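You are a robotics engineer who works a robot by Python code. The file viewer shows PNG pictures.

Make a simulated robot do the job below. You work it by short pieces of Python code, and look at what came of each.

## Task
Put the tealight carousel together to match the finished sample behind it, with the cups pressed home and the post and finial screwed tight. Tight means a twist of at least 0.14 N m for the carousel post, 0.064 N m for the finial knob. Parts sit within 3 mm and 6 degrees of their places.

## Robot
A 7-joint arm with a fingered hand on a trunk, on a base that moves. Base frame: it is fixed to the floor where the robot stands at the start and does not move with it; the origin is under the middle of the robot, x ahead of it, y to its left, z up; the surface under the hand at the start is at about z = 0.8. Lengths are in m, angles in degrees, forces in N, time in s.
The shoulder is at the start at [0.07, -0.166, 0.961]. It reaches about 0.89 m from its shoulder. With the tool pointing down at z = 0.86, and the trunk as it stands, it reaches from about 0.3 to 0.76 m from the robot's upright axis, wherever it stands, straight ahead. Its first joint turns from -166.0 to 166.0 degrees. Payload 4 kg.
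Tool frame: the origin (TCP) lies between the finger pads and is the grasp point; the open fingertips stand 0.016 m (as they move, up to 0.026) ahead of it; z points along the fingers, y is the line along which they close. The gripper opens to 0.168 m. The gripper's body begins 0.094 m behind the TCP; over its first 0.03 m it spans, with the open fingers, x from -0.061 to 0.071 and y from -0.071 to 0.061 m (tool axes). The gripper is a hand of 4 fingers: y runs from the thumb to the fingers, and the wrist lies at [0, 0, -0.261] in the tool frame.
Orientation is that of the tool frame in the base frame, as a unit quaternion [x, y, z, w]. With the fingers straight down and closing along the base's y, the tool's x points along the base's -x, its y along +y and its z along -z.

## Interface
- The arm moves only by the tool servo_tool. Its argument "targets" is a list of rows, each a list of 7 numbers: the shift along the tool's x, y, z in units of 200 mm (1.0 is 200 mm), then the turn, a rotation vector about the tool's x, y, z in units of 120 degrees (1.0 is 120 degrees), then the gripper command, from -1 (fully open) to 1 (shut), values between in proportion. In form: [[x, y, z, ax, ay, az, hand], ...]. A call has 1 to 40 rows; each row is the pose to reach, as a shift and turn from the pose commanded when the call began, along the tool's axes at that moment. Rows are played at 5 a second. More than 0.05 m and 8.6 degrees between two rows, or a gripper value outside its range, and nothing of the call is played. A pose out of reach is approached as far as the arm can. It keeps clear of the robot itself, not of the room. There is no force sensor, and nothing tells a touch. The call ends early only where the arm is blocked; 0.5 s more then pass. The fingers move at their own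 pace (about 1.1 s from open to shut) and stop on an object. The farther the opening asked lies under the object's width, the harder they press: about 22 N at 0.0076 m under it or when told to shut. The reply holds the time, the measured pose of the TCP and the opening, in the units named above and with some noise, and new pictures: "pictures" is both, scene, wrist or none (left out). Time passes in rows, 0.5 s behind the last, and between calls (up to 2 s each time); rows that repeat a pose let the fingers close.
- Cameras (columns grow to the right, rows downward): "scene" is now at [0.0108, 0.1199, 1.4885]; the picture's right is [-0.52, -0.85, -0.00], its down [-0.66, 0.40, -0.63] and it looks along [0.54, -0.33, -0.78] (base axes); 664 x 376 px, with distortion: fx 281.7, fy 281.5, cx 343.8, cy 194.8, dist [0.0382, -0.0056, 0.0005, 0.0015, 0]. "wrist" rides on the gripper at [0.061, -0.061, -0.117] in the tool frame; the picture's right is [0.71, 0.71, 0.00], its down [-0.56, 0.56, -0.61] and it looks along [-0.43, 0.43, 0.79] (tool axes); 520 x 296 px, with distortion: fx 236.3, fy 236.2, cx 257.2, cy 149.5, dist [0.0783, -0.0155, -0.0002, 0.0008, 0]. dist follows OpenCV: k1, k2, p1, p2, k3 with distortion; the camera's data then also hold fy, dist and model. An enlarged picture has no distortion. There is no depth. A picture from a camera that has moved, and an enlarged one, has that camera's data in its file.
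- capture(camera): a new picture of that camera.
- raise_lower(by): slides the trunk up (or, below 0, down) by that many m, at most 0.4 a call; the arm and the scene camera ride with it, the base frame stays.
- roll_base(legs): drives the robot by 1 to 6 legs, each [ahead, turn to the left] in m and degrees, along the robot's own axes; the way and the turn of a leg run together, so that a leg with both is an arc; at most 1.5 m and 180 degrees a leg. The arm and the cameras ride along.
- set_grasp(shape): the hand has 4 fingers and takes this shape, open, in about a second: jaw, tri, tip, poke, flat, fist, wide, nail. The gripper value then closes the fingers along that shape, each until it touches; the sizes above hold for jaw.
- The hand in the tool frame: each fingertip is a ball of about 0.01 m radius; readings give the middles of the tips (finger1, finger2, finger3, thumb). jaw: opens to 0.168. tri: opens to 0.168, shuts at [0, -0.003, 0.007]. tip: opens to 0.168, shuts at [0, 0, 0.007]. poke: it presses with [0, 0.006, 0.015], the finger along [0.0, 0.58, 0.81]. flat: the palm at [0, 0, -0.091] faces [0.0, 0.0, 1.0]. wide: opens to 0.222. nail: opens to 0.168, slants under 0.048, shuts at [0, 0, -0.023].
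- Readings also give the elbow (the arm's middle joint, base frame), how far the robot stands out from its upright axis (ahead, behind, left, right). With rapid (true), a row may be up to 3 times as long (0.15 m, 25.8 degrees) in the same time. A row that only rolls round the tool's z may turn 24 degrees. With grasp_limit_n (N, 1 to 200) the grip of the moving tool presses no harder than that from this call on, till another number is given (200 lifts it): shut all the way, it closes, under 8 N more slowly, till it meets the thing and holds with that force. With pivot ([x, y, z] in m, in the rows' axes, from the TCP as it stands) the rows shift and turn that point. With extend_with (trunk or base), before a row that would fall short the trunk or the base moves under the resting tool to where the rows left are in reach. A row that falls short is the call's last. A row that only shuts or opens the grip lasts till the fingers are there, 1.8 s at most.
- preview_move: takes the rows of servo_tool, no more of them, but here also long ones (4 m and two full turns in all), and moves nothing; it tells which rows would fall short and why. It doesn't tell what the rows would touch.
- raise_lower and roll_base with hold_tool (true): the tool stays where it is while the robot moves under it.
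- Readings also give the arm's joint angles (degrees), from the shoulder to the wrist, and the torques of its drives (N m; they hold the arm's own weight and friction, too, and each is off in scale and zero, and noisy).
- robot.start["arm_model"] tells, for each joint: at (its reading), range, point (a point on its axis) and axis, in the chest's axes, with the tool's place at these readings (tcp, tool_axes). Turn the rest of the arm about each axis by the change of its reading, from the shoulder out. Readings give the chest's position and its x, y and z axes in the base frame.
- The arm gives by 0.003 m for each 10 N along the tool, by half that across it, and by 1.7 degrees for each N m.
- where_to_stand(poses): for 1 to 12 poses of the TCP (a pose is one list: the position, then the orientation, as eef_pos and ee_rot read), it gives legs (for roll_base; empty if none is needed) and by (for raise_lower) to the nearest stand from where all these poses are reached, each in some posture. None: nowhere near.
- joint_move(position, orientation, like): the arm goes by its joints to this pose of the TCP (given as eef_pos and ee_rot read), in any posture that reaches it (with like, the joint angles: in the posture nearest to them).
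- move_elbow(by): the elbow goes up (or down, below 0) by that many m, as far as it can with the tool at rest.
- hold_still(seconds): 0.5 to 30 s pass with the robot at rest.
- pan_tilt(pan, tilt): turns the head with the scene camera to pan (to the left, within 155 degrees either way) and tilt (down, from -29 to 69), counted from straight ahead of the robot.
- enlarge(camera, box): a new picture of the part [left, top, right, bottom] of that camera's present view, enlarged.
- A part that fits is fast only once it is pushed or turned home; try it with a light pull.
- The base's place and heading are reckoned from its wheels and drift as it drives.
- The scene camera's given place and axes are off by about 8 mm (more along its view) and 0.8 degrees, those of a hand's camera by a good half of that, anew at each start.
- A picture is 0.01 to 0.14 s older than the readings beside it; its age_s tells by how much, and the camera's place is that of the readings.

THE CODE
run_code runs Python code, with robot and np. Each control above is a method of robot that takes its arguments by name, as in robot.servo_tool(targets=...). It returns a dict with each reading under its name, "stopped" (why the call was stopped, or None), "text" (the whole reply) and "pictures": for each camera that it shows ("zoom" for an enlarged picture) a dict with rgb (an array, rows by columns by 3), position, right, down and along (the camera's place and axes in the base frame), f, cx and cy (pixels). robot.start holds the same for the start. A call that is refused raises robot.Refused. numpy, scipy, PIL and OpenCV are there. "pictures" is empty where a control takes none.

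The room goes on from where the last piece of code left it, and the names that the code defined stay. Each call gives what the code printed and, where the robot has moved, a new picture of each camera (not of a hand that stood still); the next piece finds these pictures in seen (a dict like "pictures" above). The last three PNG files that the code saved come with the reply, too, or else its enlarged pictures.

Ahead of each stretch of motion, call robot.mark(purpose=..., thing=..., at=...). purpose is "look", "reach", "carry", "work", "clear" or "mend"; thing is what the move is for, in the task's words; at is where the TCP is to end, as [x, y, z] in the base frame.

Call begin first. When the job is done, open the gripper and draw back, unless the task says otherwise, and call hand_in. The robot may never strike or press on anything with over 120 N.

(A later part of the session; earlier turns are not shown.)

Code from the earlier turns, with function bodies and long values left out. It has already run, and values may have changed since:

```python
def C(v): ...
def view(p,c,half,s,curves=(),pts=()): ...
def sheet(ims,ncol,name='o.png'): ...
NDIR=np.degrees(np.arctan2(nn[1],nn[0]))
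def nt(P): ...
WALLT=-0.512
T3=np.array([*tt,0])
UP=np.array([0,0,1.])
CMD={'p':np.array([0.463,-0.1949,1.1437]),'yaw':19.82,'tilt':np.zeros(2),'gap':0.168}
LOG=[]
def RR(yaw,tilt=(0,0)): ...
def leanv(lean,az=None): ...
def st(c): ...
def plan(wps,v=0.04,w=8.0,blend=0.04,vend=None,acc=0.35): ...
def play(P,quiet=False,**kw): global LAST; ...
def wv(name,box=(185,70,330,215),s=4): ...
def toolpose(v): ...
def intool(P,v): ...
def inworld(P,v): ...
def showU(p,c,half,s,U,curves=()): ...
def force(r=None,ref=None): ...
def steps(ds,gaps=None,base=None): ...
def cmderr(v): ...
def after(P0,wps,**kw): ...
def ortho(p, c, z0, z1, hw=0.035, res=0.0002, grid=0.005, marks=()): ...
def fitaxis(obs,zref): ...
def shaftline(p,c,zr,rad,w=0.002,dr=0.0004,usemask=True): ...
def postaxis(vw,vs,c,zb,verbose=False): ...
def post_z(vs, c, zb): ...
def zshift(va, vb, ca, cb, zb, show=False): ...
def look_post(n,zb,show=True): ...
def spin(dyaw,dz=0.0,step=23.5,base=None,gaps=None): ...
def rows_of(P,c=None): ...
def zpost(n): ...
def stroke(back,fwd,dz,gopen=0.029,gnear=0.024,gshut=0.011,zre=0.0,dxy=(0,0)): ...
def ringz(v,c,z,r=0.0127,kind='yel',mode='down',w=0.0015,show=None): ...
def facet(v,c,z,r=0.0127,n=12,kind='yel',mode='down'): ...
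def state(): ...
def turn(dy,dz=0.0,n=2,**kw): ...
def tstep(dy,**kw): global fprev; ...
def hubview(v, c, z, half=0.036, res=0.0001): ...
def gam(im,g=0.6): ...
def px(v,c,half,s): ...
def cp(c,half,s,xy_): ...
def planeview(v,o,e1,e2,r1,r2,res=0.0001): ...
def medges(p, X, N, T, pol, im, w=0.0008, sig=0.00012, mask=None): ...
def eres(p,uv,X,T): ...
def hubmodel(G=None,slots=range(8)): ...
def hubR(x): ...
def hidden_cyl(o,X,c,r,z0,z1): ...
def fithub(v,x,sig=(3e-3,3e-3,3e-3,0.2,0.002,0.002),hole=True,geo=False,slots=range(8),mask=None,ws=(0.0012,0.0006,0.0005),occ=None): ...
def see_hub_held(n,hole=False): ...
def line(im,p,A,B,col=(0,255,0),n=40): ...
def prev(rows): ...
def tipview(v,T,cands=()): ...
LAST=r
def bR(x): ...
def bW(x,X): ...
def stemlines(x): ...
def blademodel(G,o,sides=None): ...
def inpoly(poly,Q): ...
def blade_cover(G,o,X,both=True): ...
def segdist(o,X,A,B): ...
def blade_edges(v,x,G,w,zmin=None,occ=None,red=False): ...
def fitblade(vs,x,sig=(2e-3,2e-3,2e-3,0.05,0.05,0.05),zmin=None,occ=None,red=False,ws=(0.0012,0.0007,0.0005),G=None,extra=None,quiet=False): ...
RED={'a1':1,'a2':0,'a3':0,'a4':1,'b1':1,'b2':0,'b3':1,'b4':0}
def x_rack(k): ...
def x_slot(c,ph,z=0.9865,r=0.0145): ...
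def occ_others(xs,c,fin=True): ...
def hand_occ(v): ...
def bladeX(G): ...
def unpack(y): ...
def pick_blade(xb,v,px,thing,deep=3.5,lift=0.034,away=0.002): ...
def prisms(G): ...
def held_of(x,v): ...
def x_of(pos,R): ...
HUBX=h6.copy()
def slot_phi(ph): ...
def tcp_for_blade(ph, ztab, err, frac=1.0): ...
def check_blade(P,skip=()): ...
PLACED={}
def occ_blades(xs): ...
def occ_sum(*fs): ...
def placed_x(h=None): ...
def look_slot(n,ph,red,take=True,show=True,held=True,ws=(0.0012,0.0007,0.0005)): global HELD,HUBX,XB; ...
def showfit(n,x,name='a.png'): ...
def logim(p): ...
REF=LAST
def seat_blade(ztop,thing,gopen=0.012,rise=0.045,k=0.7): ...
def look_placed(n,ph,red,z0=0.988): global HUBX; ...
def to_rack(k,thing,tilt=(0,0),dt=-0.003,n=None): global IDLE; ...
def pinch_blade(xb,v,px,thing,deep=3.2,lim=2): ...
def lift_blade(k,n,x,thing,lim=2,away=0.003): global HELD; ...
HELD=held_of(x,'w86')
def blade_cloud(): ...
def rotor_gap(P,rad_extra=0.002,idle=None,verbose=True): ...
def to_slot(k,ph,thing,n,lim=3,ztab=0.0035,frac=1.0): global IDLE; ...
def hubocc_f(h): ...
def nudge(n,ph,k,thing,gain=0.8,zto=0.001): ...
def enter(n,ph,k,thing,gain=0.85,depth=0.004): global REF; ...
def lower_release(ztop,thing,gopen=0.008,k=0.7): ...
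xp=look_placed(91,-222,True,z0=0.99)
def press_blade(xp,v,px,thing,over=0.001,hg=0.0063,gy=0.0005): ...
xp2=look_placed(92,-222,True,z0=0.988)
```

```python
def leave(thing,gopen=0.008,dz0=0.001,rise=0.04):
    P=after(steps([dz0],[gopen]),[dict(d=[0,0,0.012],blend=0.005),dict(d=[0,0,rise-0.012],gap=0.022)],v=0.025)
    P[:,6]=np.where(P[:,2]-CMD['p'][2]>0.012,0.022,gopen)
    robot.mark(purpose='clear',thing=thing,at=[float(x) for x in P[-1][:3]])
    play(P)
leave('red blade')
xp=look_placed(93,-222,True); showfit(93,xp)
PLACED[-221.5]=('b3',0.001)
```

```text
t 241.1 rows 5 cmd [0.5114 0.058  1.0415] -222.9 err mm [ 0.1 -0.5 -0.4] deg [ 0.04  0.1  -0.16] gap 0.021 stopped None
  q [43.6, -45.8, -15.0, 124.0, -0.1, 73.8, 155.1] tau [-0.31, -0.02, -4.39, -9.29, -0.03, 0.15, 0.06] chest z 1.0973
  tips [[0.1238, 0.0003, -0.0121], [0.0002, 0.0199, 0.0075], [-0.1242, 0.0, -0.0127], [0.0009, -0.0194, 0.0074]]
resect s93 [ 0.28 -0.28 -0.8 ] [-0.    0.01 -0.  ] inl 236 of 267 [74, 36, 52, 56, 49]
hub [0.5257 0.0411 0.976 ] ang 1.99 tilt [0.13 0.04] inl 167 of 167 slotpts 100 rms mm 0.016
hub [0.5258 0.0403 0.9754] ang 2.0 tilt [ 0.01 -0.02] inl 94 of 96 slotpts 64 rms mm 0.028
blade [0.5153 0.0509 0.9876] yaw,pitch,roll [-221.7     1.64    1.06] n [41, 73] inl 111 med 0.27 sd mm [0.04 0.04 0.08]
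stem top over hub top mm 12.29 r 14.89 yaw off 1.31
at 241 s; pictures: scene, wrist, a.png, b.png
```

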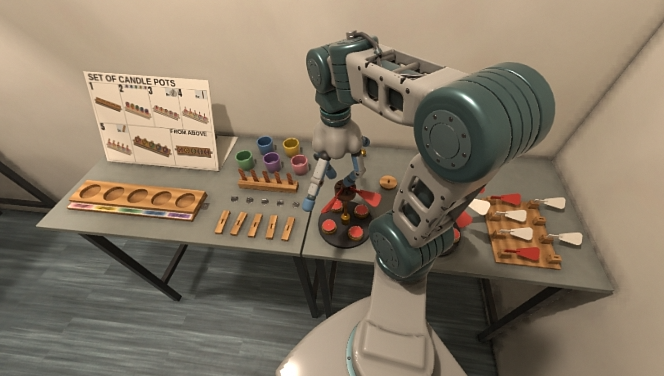

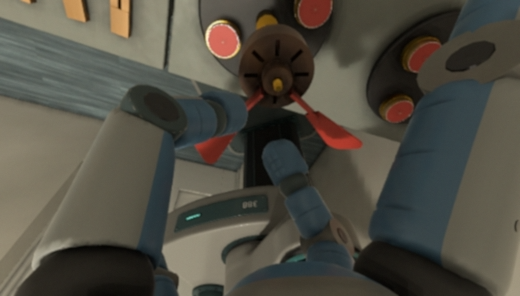

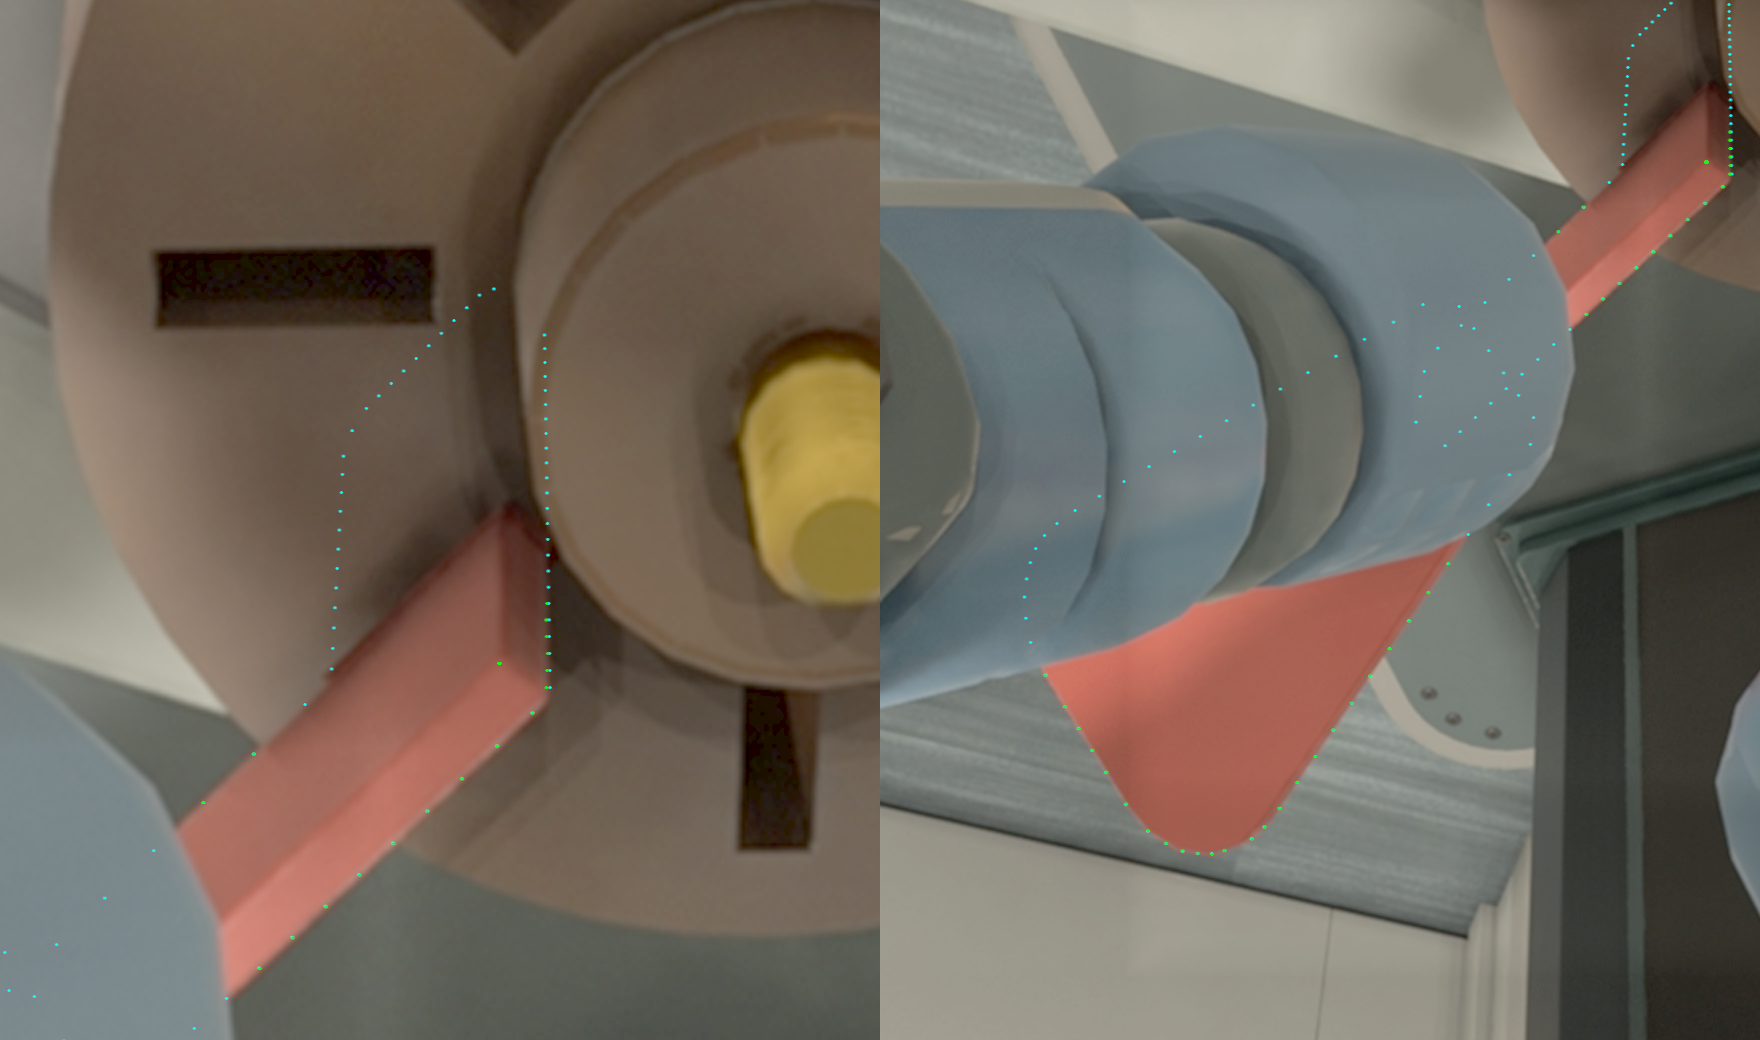

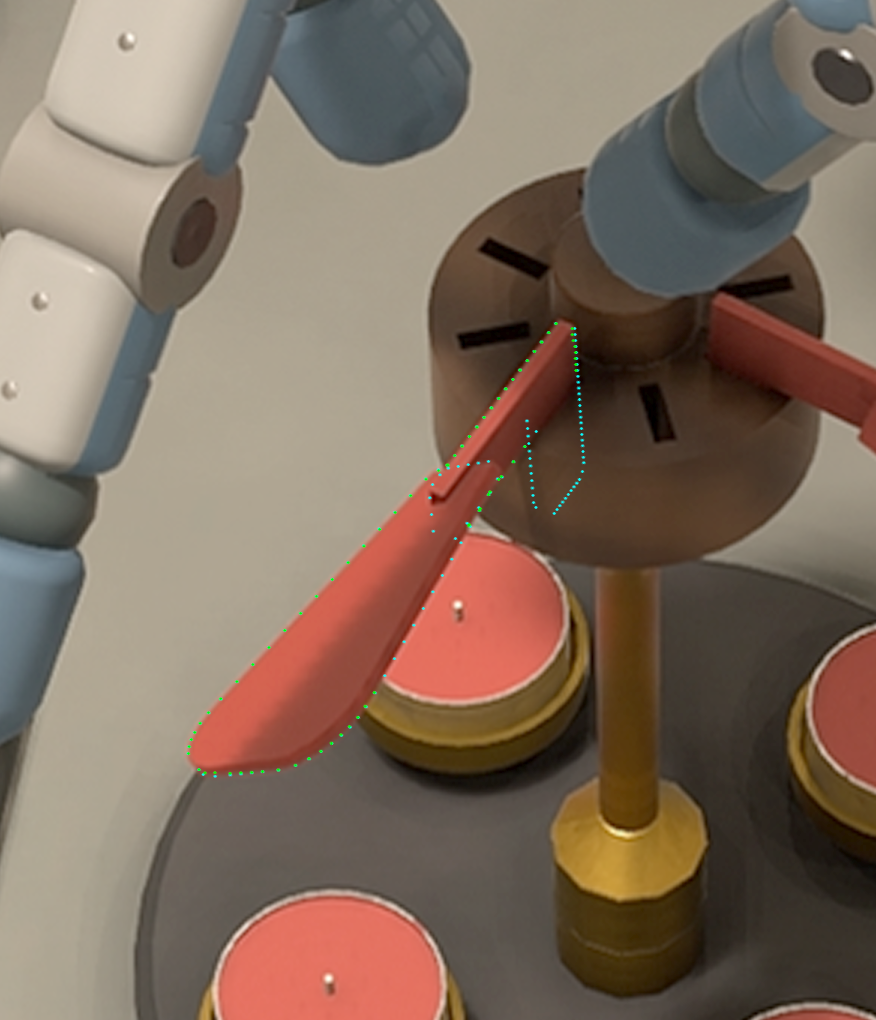

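```python
xb=to_rack('b2','white blade',tilt=leanv(1.0,NDIR+90),n=94)
```

```text
rows 22 {'rwall': (0.0097, 21), 'sample': (0.0339, 17), 'sample2': (0.0282, 8), 'post': (0.0316, 0), 'myrotor': (0.0284, 0)}
t 246.0 rows 22 cmd [ 0.3566 -0.5029  0.875 ] -108.1 err mm [-2.2  0.4  2.7] deg [0.08 0.06 0.09] gap 0.021 stopped None
  q [114.1, -35.0, 37.9, 89.3, -1.1, 53.5, -40.5] tau [-0.2, 0.54, -12.51, -8.72, 0.03, 0.11, -0.05] chest z 1.0976
  tips [[0.1237, 0.0001, -0.0121], [0.0002, 0.0199, 0.0075], [-0.1242, 0.0, -0.0127], [0.0009, -0.0194, 0.0074]]
blade [ 0.3561 -0.5001  0.8455] yaw,pitch,roll [-107.99    1.87   -0.58] n [55] inl 55 med 0.19 sd mm [0.12 0.18 0.38]
off the scene fit [-0.5  1.   1.5] cmderr [-2.8  0.3  2.9]
at 246 s; pictures: scene, wrist, a.png
```

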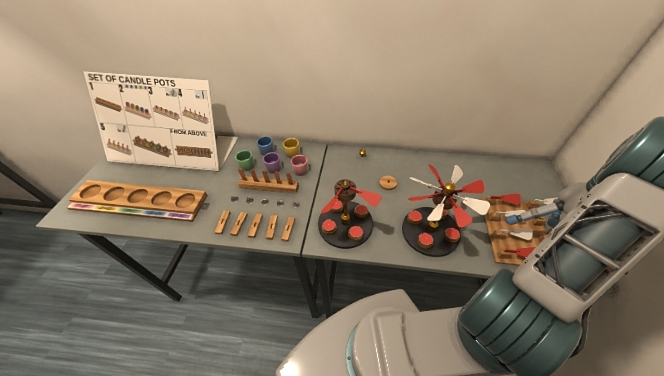

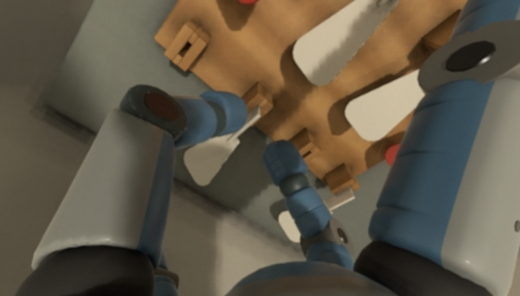

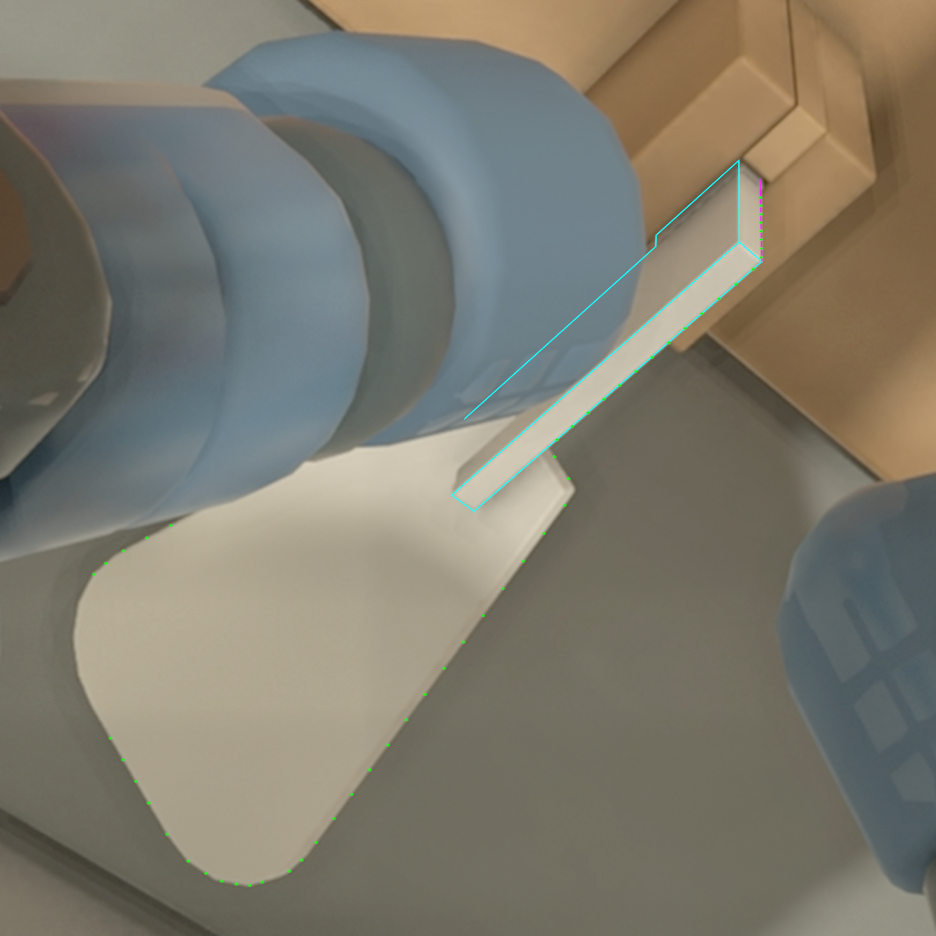

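```python
def go_around(xb,k,v,px,thing,n,deep=2.6,zadd=0.0015):
    e=0.5*cmderr(v)+0.5*np.array([-0.0008,-0.0010,0.0])
    g=bW(xb,[px,0,-deep])-RR(CMD['yaw'],CMD['tilt']).apply([0,0.0008,0.0065])-e+UP*zadd
    P=plan([dict(p=g+[0,0,0.011],blend=0.006),dict(p=g)],v=0.012); P[-2:,6]=0.012
    robot.mark(purpose='reach',thing=thing,at=[float(x) for x in g]); play(P)
    v='w%d'%n; wv(v,(165,60,320,225),5)
    x=fitblade([v],xb,zmin=-11,red=RED[k],sig=(1e-3,1e-3,8e-4,0.02,0.005,0.01),ws=(0.002,0.0012,0.0007,0.0005))
    m=bW(x,[px,0,-deep])-inworld([0,0.0008,0.0065],v); print('in tool',(intool(x[:3],v)*1e3).round(2),'to go (n,t,z)',(np.array([*nt(m),m[2]])*1e3).round(2),'wall gap',((nt(toolpose(v)[0])[1]-0.1343-WALLT)*1e3).round(1))
    sheet([gam(showU(C(v),bW(x,[35,0,-5]),(260,260),1.8,fitblade.E[0]['uv'],[np.zeros((13,3))]+stemlines(x)),0.6)],1,'a.png')
    return x,m
x,m=go_around(xb,'b2','w94',8.5,'white blade',95)
```

```text
t 247.3 rows 4 cmd [ 0.3545 -0.5076  0.8492] -108.1 err mm [-2.1 -1.3  1.3] deg [-0.08  0.09 -0.  ] gap 0.012 stopped None
  q [113.6, -33.9, 41.8, 88.6, -1.0, 50.3, -41.1] tau [0.28, -0.26, -13.11, -7.88, 0.03, 0.0, 0.04] chest z 1.0976
  tips [[0.1237, 0.0001, -0.0121], [0.0, 0.0155, 0.0067], [-0.1232, -0.0004, -0.0129], [0.0001, -0.0153, 0.0067]]
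blade [ 0.3549 -0.4993  0.8455] yaw,pitch,roll [-107.96    1.91   -1.03] n [57] inl 57 med 0.17 sd mm [0.13 0.16 0.33]
in tool [ 9.03 -0.42  5.02] to go (n,t,z) [-1.26  0.6  -1.25] wall gap 3.9
at 247 s; pictures: scene, wrist, a.png
```

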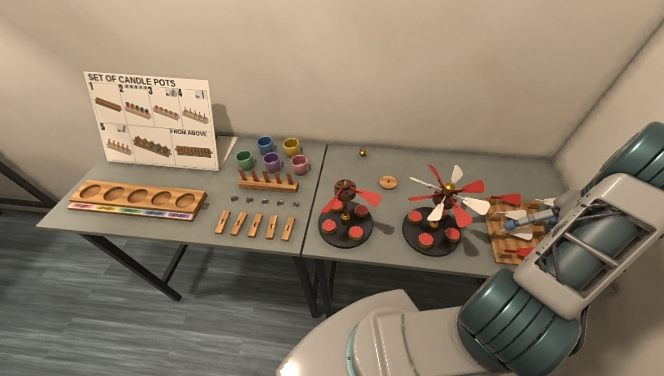

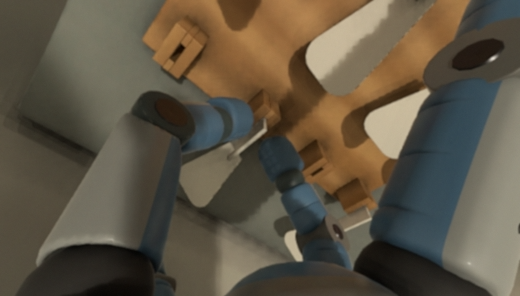

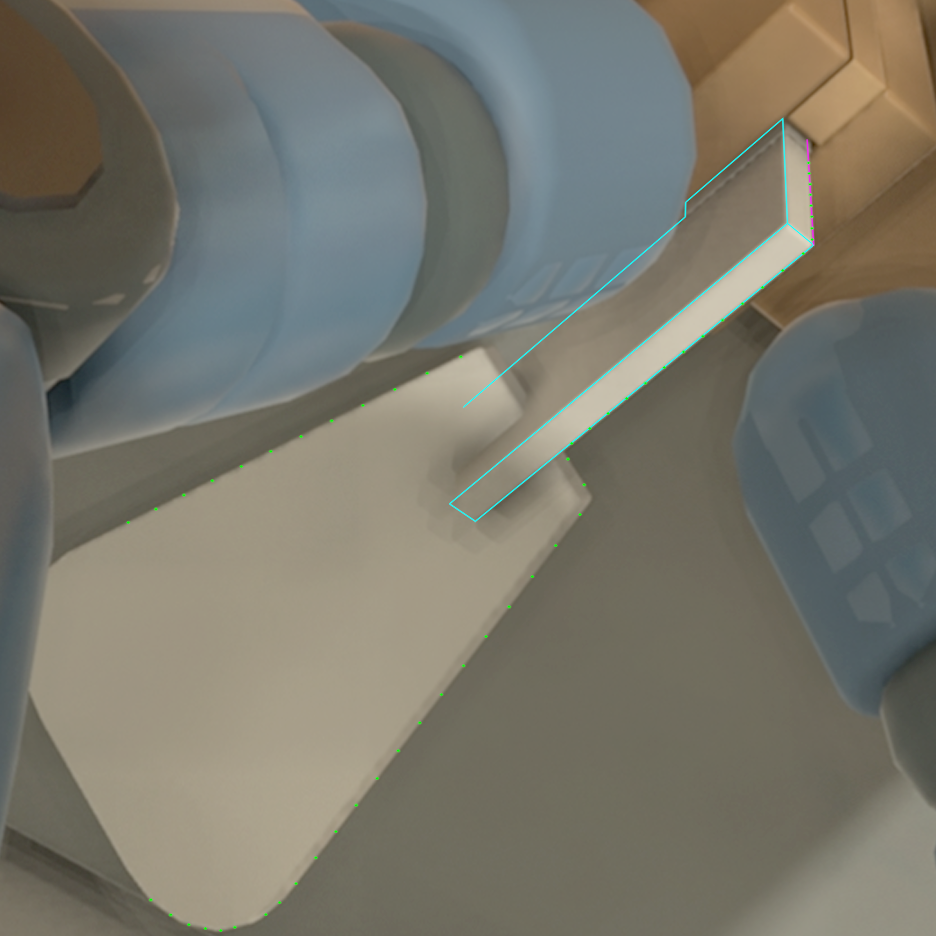

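```python
def close_lift(x,m,k,thing,n,away=0.003):
    global HELD
    v0='w%d'%(n-1); mm=m*[0.8,0.8,1]-UP*0.0004
    P=steps([mm,mm],[0.008,0]); P=np.vstack([P,steps([0.002,0.007,0.015,0.025,UP*0.035+T3*away],base=P[-1])])
    robot.mark(purpose='reach',thing=thing,at=[float(v) for v in P[1][:3]]); play(P[:2],grasp_limit_n=2,quiet=True)
    robot.mark(purpose='carry',thing=thing,at=[float(v) for v in P[-1][:3]]); play(P[2:],grasp_limit_n=3)
    t,R=toolpose(v0); HELD=(intool(x[:3]-m,v0),R.inv()*bR(x))
    v='w%d'%n; wv(v,(165,60,320,235),5); t,R=toolpose(v); x0=x_of(t+R.apply(HELD[0]),R*HELD[1])
    xh=fitblade([v],x0,red=RED[k],ws=(0.002,0.0014,0.001,0.0007,0.0005),sig=(1e-3,1e-3,1e-3,0.03,0.03,0.03))
    HELD=held_of(xh,v); print('in tool',(HELD[0]*1e3).round(2))
    sheet([gam(showU(C(v),bW(xh,[30,0,-10]),(280,310),1.6,fitblade.E[0]['uv']),0.6)],1,'a.png'); return xh
xh=close_lift(x,m,'b2','white blade',96)
```

```text
t 250.4 rows 5 cmd [ 0.3546 -0.504   0.8826] -108.1 err mm [-0.8 -2.  -0.4] deg [ 0.08  0.06 -0.  ] gap 0.0 stopped None
  q [113.2, -33.6, 37.3, 89.2, -1.1, 54.2, -40.9] tau [-0.2, 0.45, -12.58, -9.11, -0.13, 0.18, -0.01] chest z 1.0975
  tips [[0.1168, -0.0004, -0.0076], [0.0005, 0.0089, 0.0074], [-0.1128, 0.0003, -0.004], [0.0002, -0.0088, 0.007]]
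blade [ 0.3558 -0.4969  0.8786] yaw,pitch,roll [-107.85    2.69   -1.15] n [58] inl 58 med 0.2 sd mm [0.12 0.11 0.28]
in tool [ 8.67 -0.52  3.4 ]
at 250 s; pictures: scene, wrist, a.png
```

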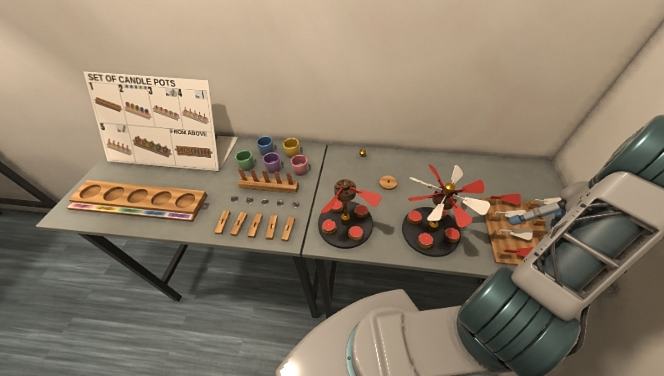

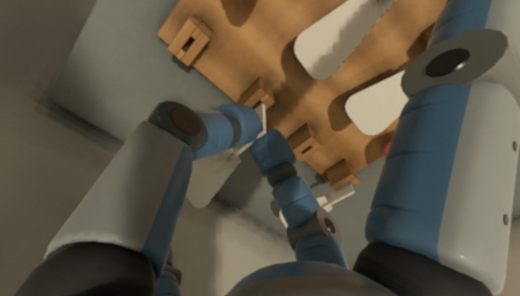

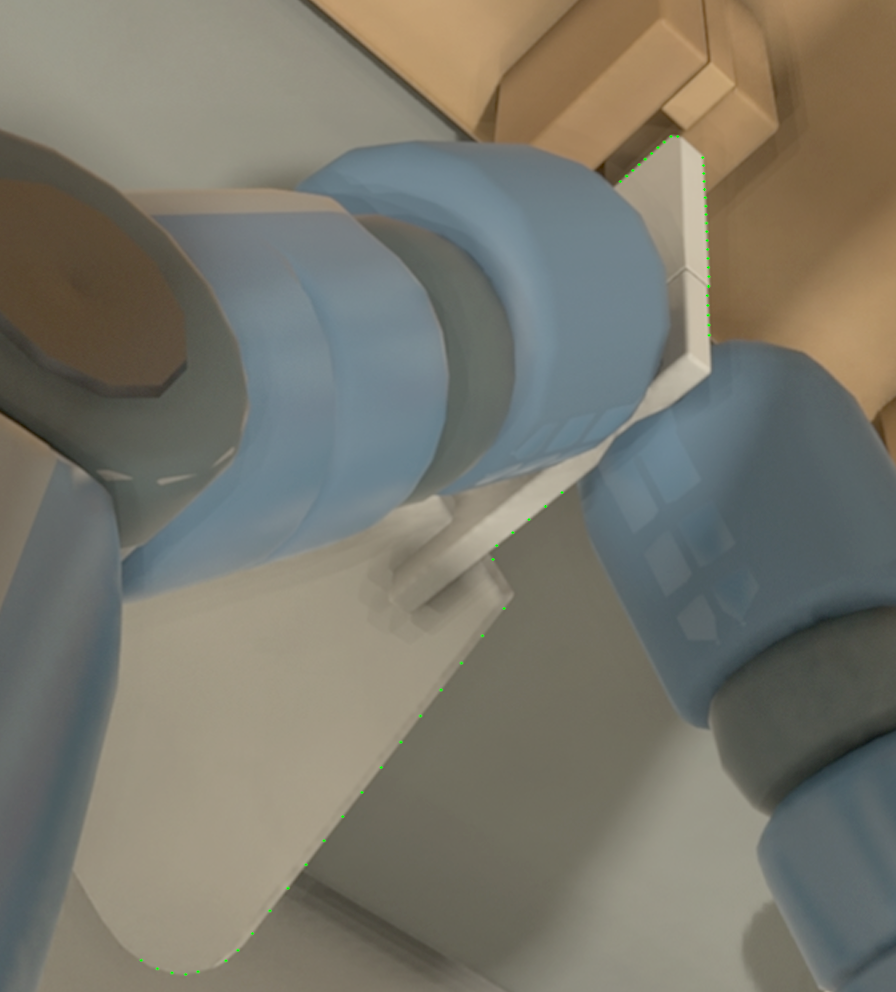

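```python
d=to_slot('b2',2,'white blade',97,ztab=0.0045,frac=0.8)
```

```text
1.988409427036433 [0.5499 0.0423 1.0182] 1.8266421675540583 [ 0.8823 -1.2883]
rows 22 {'rwall': (0.0204, 0), 'post': (0.0114, 21), 'myhub': (0.0257, 21)}
blade {'sample2': (0.0231, 11), 'post': (0.0065, 20), 'myhub': (0.0048, 21)}
hand to fitted blades (0.0293, 21, array([ 0.   , -0.01 ,  0.006])) held blade to them (0.0263, 21)
t 255.5 rows 22 cmd [0.5499 0.0423 1.0182] 1.8 err mm [-1.2 -1.4 -0.4] deg [ 0.06 -0.07 -0.11] gap 0.0 stopped None
  q [79.2, -83.6, 7.9, 104.2, -0.9, 66.3, -66.8] tau [-0.52, 0.42, -8.31, -9.41, -0.1, -0.07, 0.08] chest z 1.0978
  tips [[0.1168, -0.0004, -0.0076], [-0.0006, 0.008, 0.0071], [-0.112, 0.0002, -0.0026], [0.0003, -0.0091, 0.006]]
hub [0.5258 0.0414 0.9759] ang 1.95 tilt [ 0.04 -0.06] inl 127 of 127 slotpts 75 rms mm 0.018
resect s97 [ 0.24 -0.42 -0.85] [-0.    0.01  0.  ] inl 227 of 259 [78, 36, 43, 54, 48]
hub [0.5258 0.0404 0.9754] ang 1.98 tilt [0.06 0.02] inl 77 of 81 slotpts 52 rms mm 0.037
blade [0.5403 0.0403 1.0148] yaw,pitch,roll [2.14 1.04 0.32] n [54] inl 53 med 0.15 sd mm [0.08 0.16 0.29]
blade [0.5406 0.041  1.0134] yaw,pitch,roll [1.82 0.32 0.55] n [55, 39] inl 77 med 0.27 sd mm [0.06 0.07 0.13]
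wrist tab off slot: radial -0.61 left -0.32 up 5.17 yaw 0.19 pitch 1.04 roll 0.32
both tab off slot: radial 0.21 left 0.48 up 3.86 yaw -0.13 pitch 0.32 roll 0.55
slot 1.95 in tool [ 8.3  -0.06  3.75] cmderr [-1.1 -1.1 -0.8]
at 256 s; pictures: scene, wrist, a.png, b.png
```

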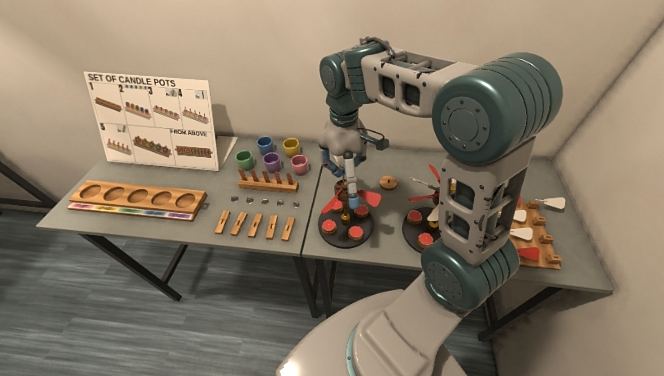

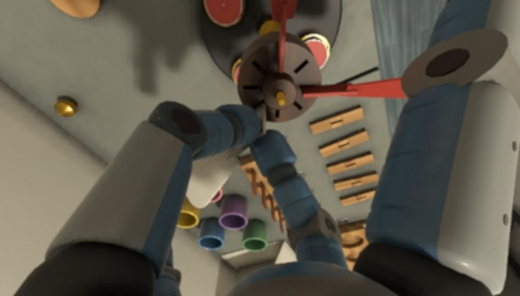

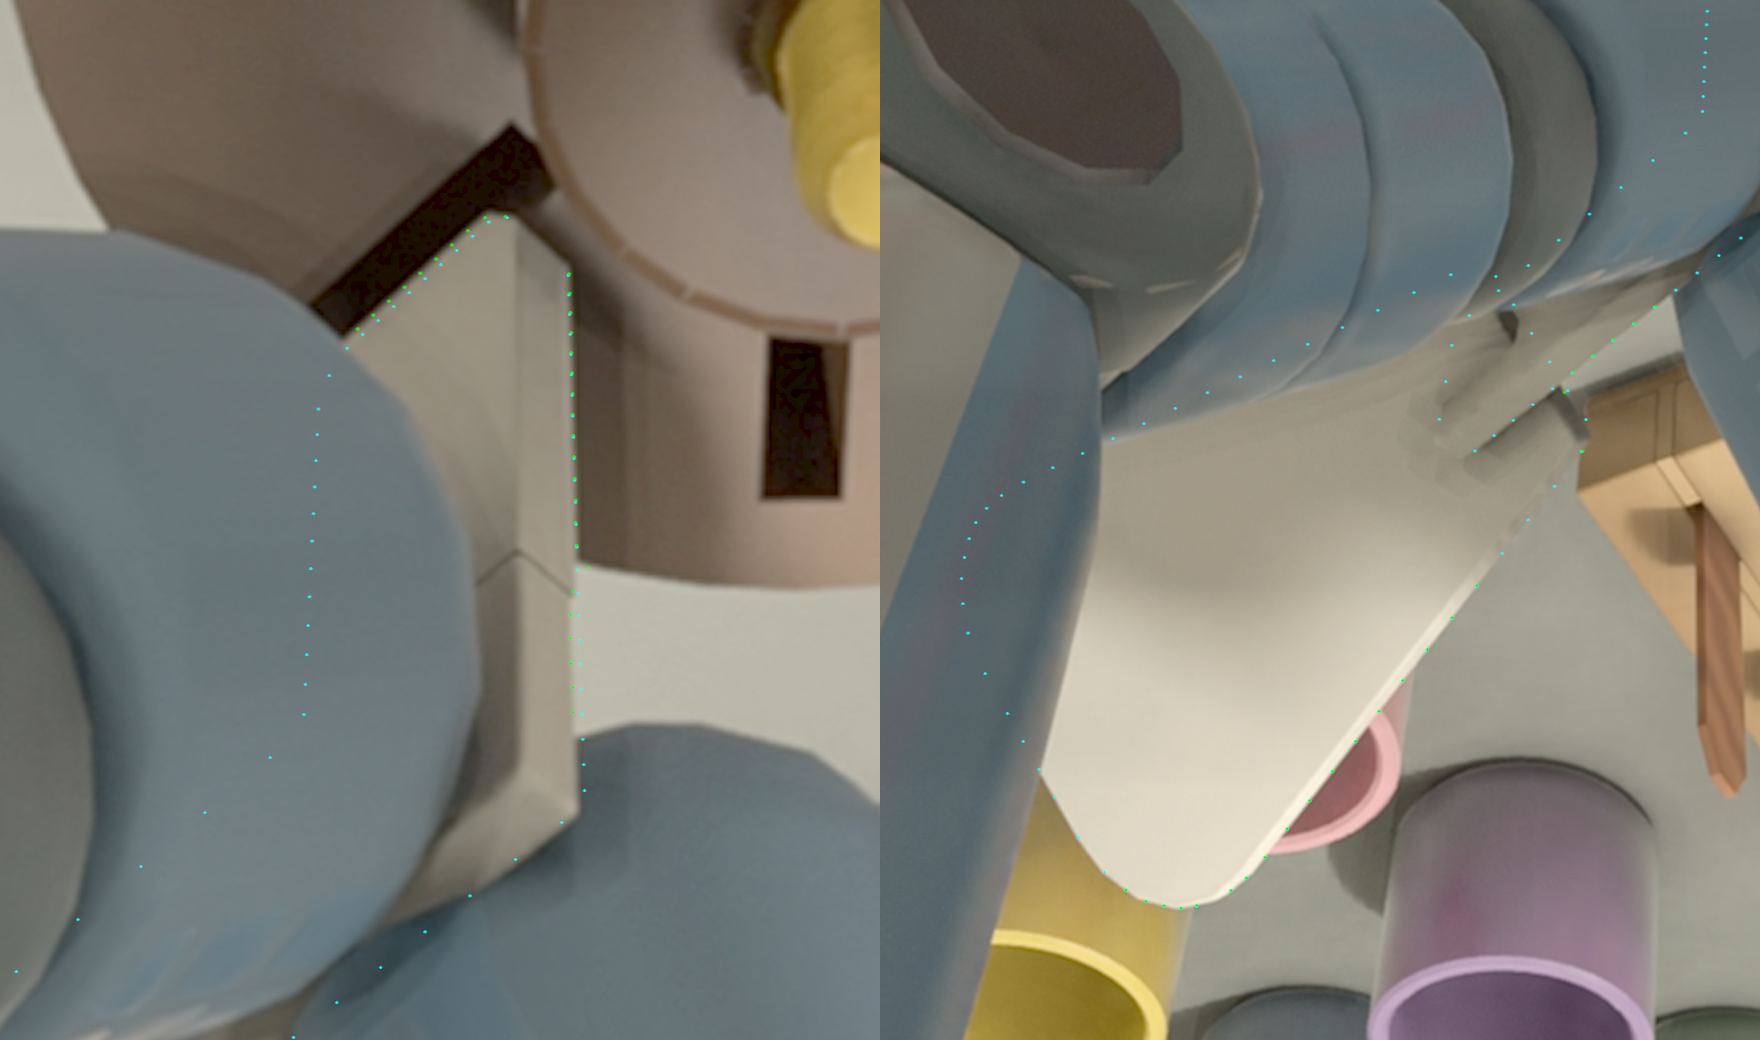

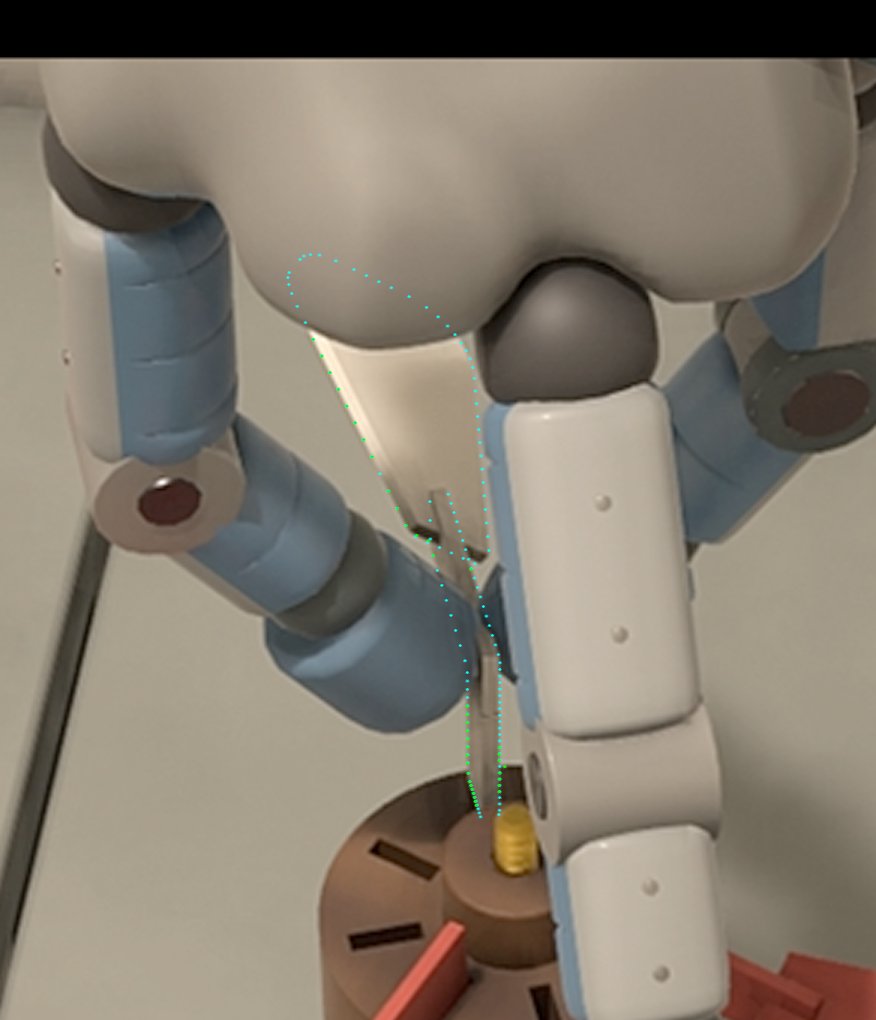

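```python
x2=XB.copy(); oc=hubocc_f(HUBX)
x1=fitblade(['w97'],x2,red=False,occ=oc,sig=(2e-3,2e-3,2e-3,0.03,0.03,0.03),ws=(0.001,0.0007,0.0005))
def box(x): return [bW(x,[[0,s,0],[0,s,-32.5],[1,s,-34.2],[9,s,-34.2],[10,s,-32.5],[10,s,-11.5]]) for s in(-1.3,1.3)]
ims=[gam(view('s97',bW(x2,[3,0,-15]),(22,45),11,c),0.7) for c in([],box(x1),box(x2))]
sheet(ims,3,'a.png')
```

```text
blade [0.5403 0.0402 1.0151] yaw,pitch,roll [2.26 1.23 0.4 ] n [56] inl 55 med 0.18 sd mm [0.09 0.16 0.31]
at 256 s; pictures: a.png
```

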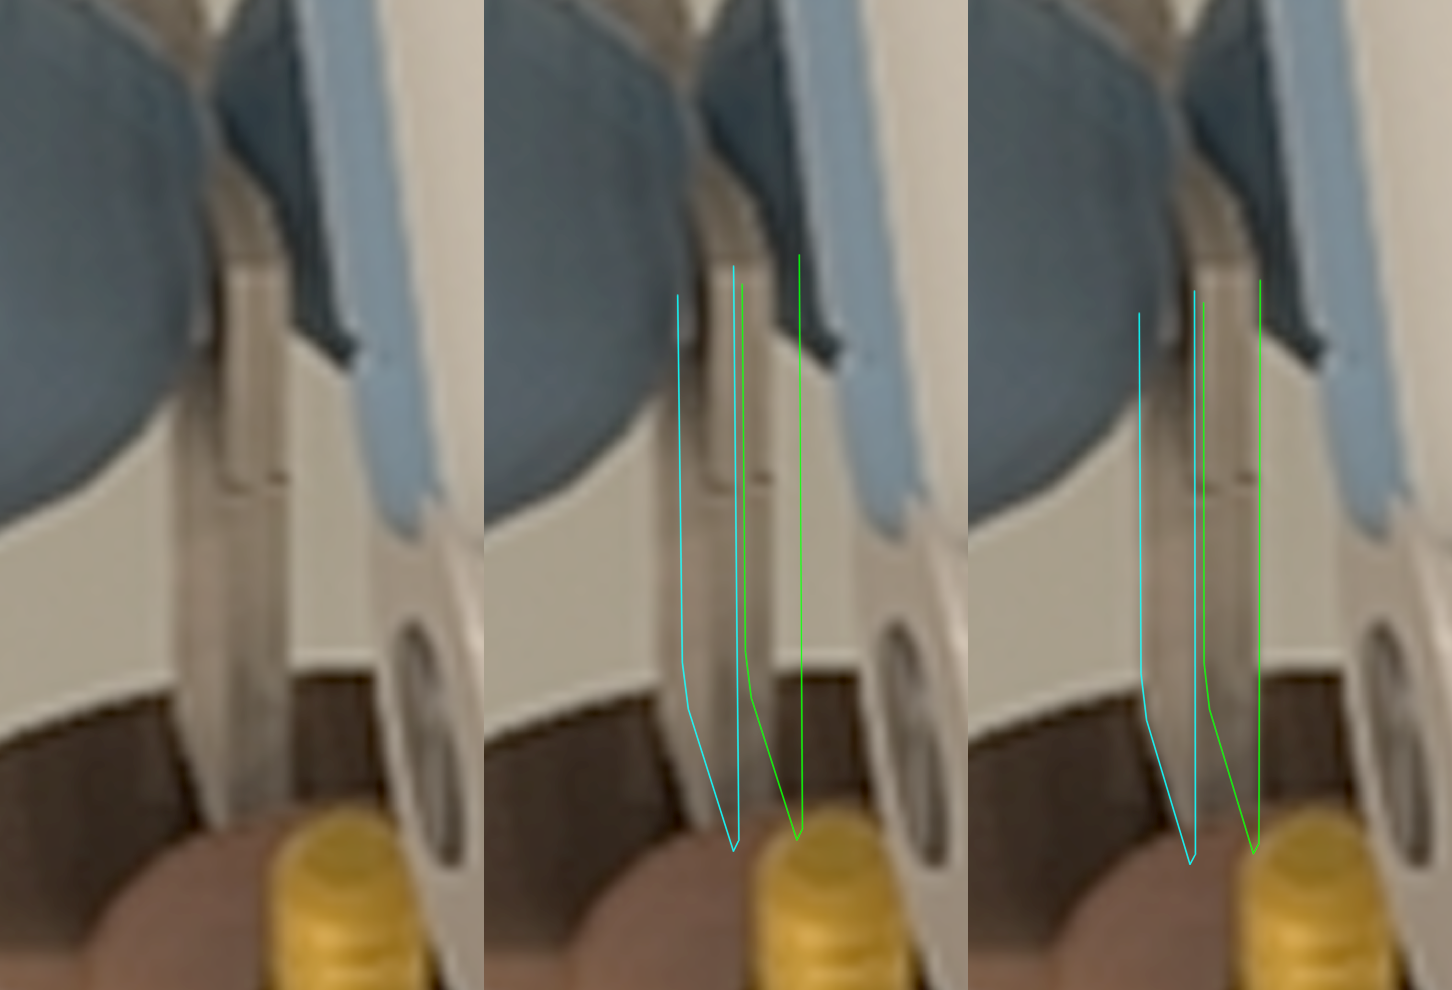

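```python
d=look_slot(98,2,False,show=False); showfit(98,XB); x2=XB.copy()
ims=[gam(view(v,bW(x2,[3,0,-15]),(22,45),11,box(x2)),0.7) for v in('s97','s98')]
sheet(ims,2,'b.png')
```

```text
hub [0.5258 0.0414 0.9759] ang 1.95 tilt [ 0.02 -0.09] inl 127 of 127 slotpts 75 rms mm 0.017
resect s98 [ 0.22 -0.42 -0.84] [-0.    0.01  0.  ] inl 225 of 255 [76, 36, 43, 52, 48]
hub [0.5258 0.0404 0.9754] ang 1.98 tilt [0.02 0.01] inl 75 of 77 slotpts 49 rms mm 0.034
blade [0.5403 0.0404 1.0147] yaw,pitch,roll [2.13 1.01 0.33] n [55] inl 51 med 0.14 sd mm [0.08 0.16 0.28]
blade [0.5406 0.041  1.0134] yaw,pitch,roll [1.81 0.33 0.53] n [55, 37] inl 77 med 0.23 sd mm [0.06 0.07 0.13]
wrist tab off slot: radial -0.58 left -0.29 up 5.11 yaw 0.18 pitch 1.01 roll 0.33
both tab off slot: radial 0.20 left 0.47 up 3.86 yaw -0.14 pitch 0.33 roll 0.53
slot 1.95 in tool [ 8.31 -0.06  3.74] cmderr [-1.1 -1.  -0.8]
at 256 s; pictures: a.png, b.png
```

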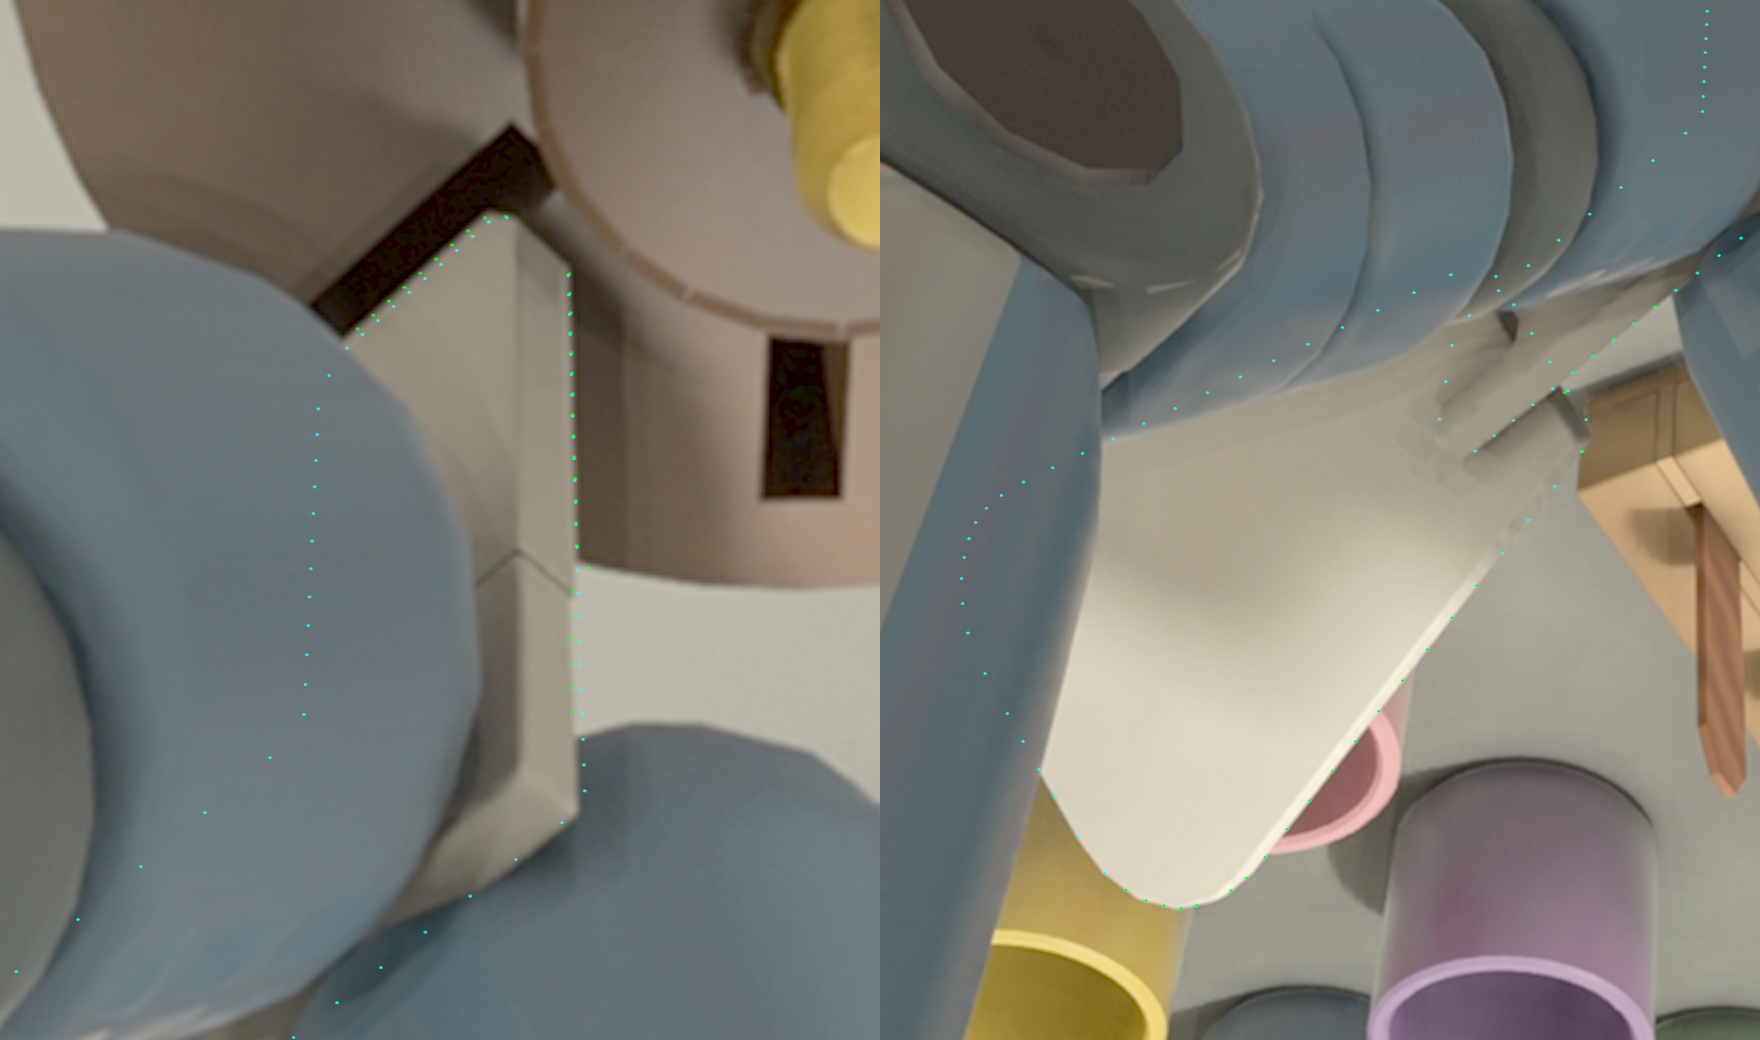

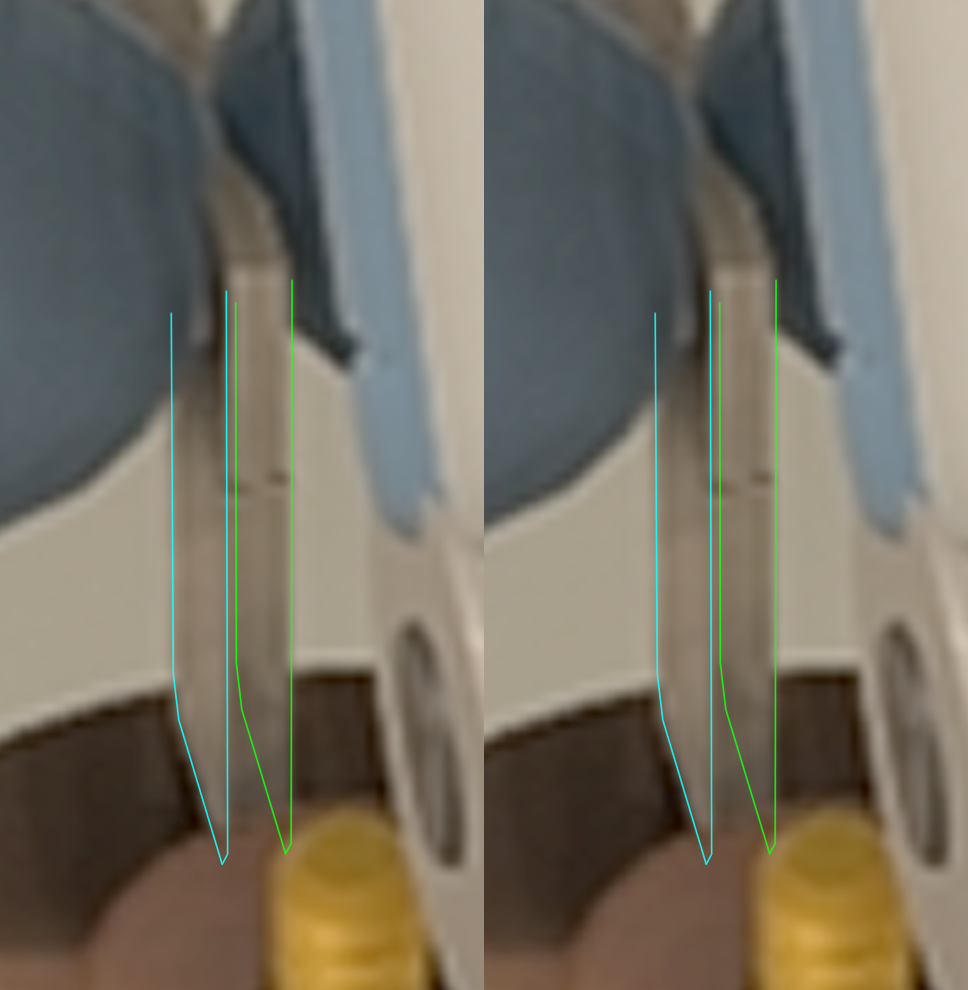

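```python
print({k:{a:b for a,b in p.items() if a in('age_s',)} for k,p in seen.items()}, list(seen['scene'].keys()) if 'scene' in seen else None)
def settle():
    global LAST
    LAST=robot.hold_still(seconds=0.5); LOG.append((st(CMD),{k:v for k,v in LAST.items() if k!='pictures'}))
settle()
d=look_slot(99,2,False,show=False); showfit(99,XB); x2=XB.copy()
ims=[gam(view(v,bW(x2,[3,0,-15]),(22,45),11,box(x2)),0.7) for v in('s98','s99')]
sheet(ims,2,'b.png')
```

```text
{'scene': {'age_s': 0.023}, 'wrist': {'age_s': 0.027}} ['position', 'right', 'down', 'along', 'f', 'cx', 'cy', 'fy', 'dist', 'model', 'age_s', 'rgb']
hub [0.5256 0.0412 0.9759] ang 1.95 tilt [ 0.   -0.08] inl 127 of 127 slotpts 75 rms mm 0.016
resect s99 [ 0.32 -0.31 -0.76] [-0.    0.01  0.  ] inl 232 of 261 [80, 36, 43, 54, 48]
hub [0.5259 0.0403 0.9754] ang 1.96 tilt [-0.05  0.02] inl 70 of 71 slotpts 44 rms mm 0.032
blade [0.5404 0.0405 1.0148] yaw,pitch,roll [2.16 1.03 0.36] n [55] inl 54 med 0.2 sd mm [0.08 0.15 0.28]
blade [0.5408 0.0411 1.0136] yaw,pitch,roll [1.88 0.43 0.6 ] n [55, 36] inl 77 med 0.22 sd mm [0.06 0.07 0.12]
wrist tab off slot: radial -0.49 left -0.15 up 5.13 yaw 0.21 pitch 1.03 roll 0.36
both tab off slot: radial 0.25 left 0.60 up 3.98 yaw -0.07 pitch 0.43 roll 0.60
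slot 1.95 in tool [ 8.27 -0.12  3.63] cmderr [-0.9 -0.9 -0.8]
at 256 s; pictures: scene, wrist, a.png, b.png
```

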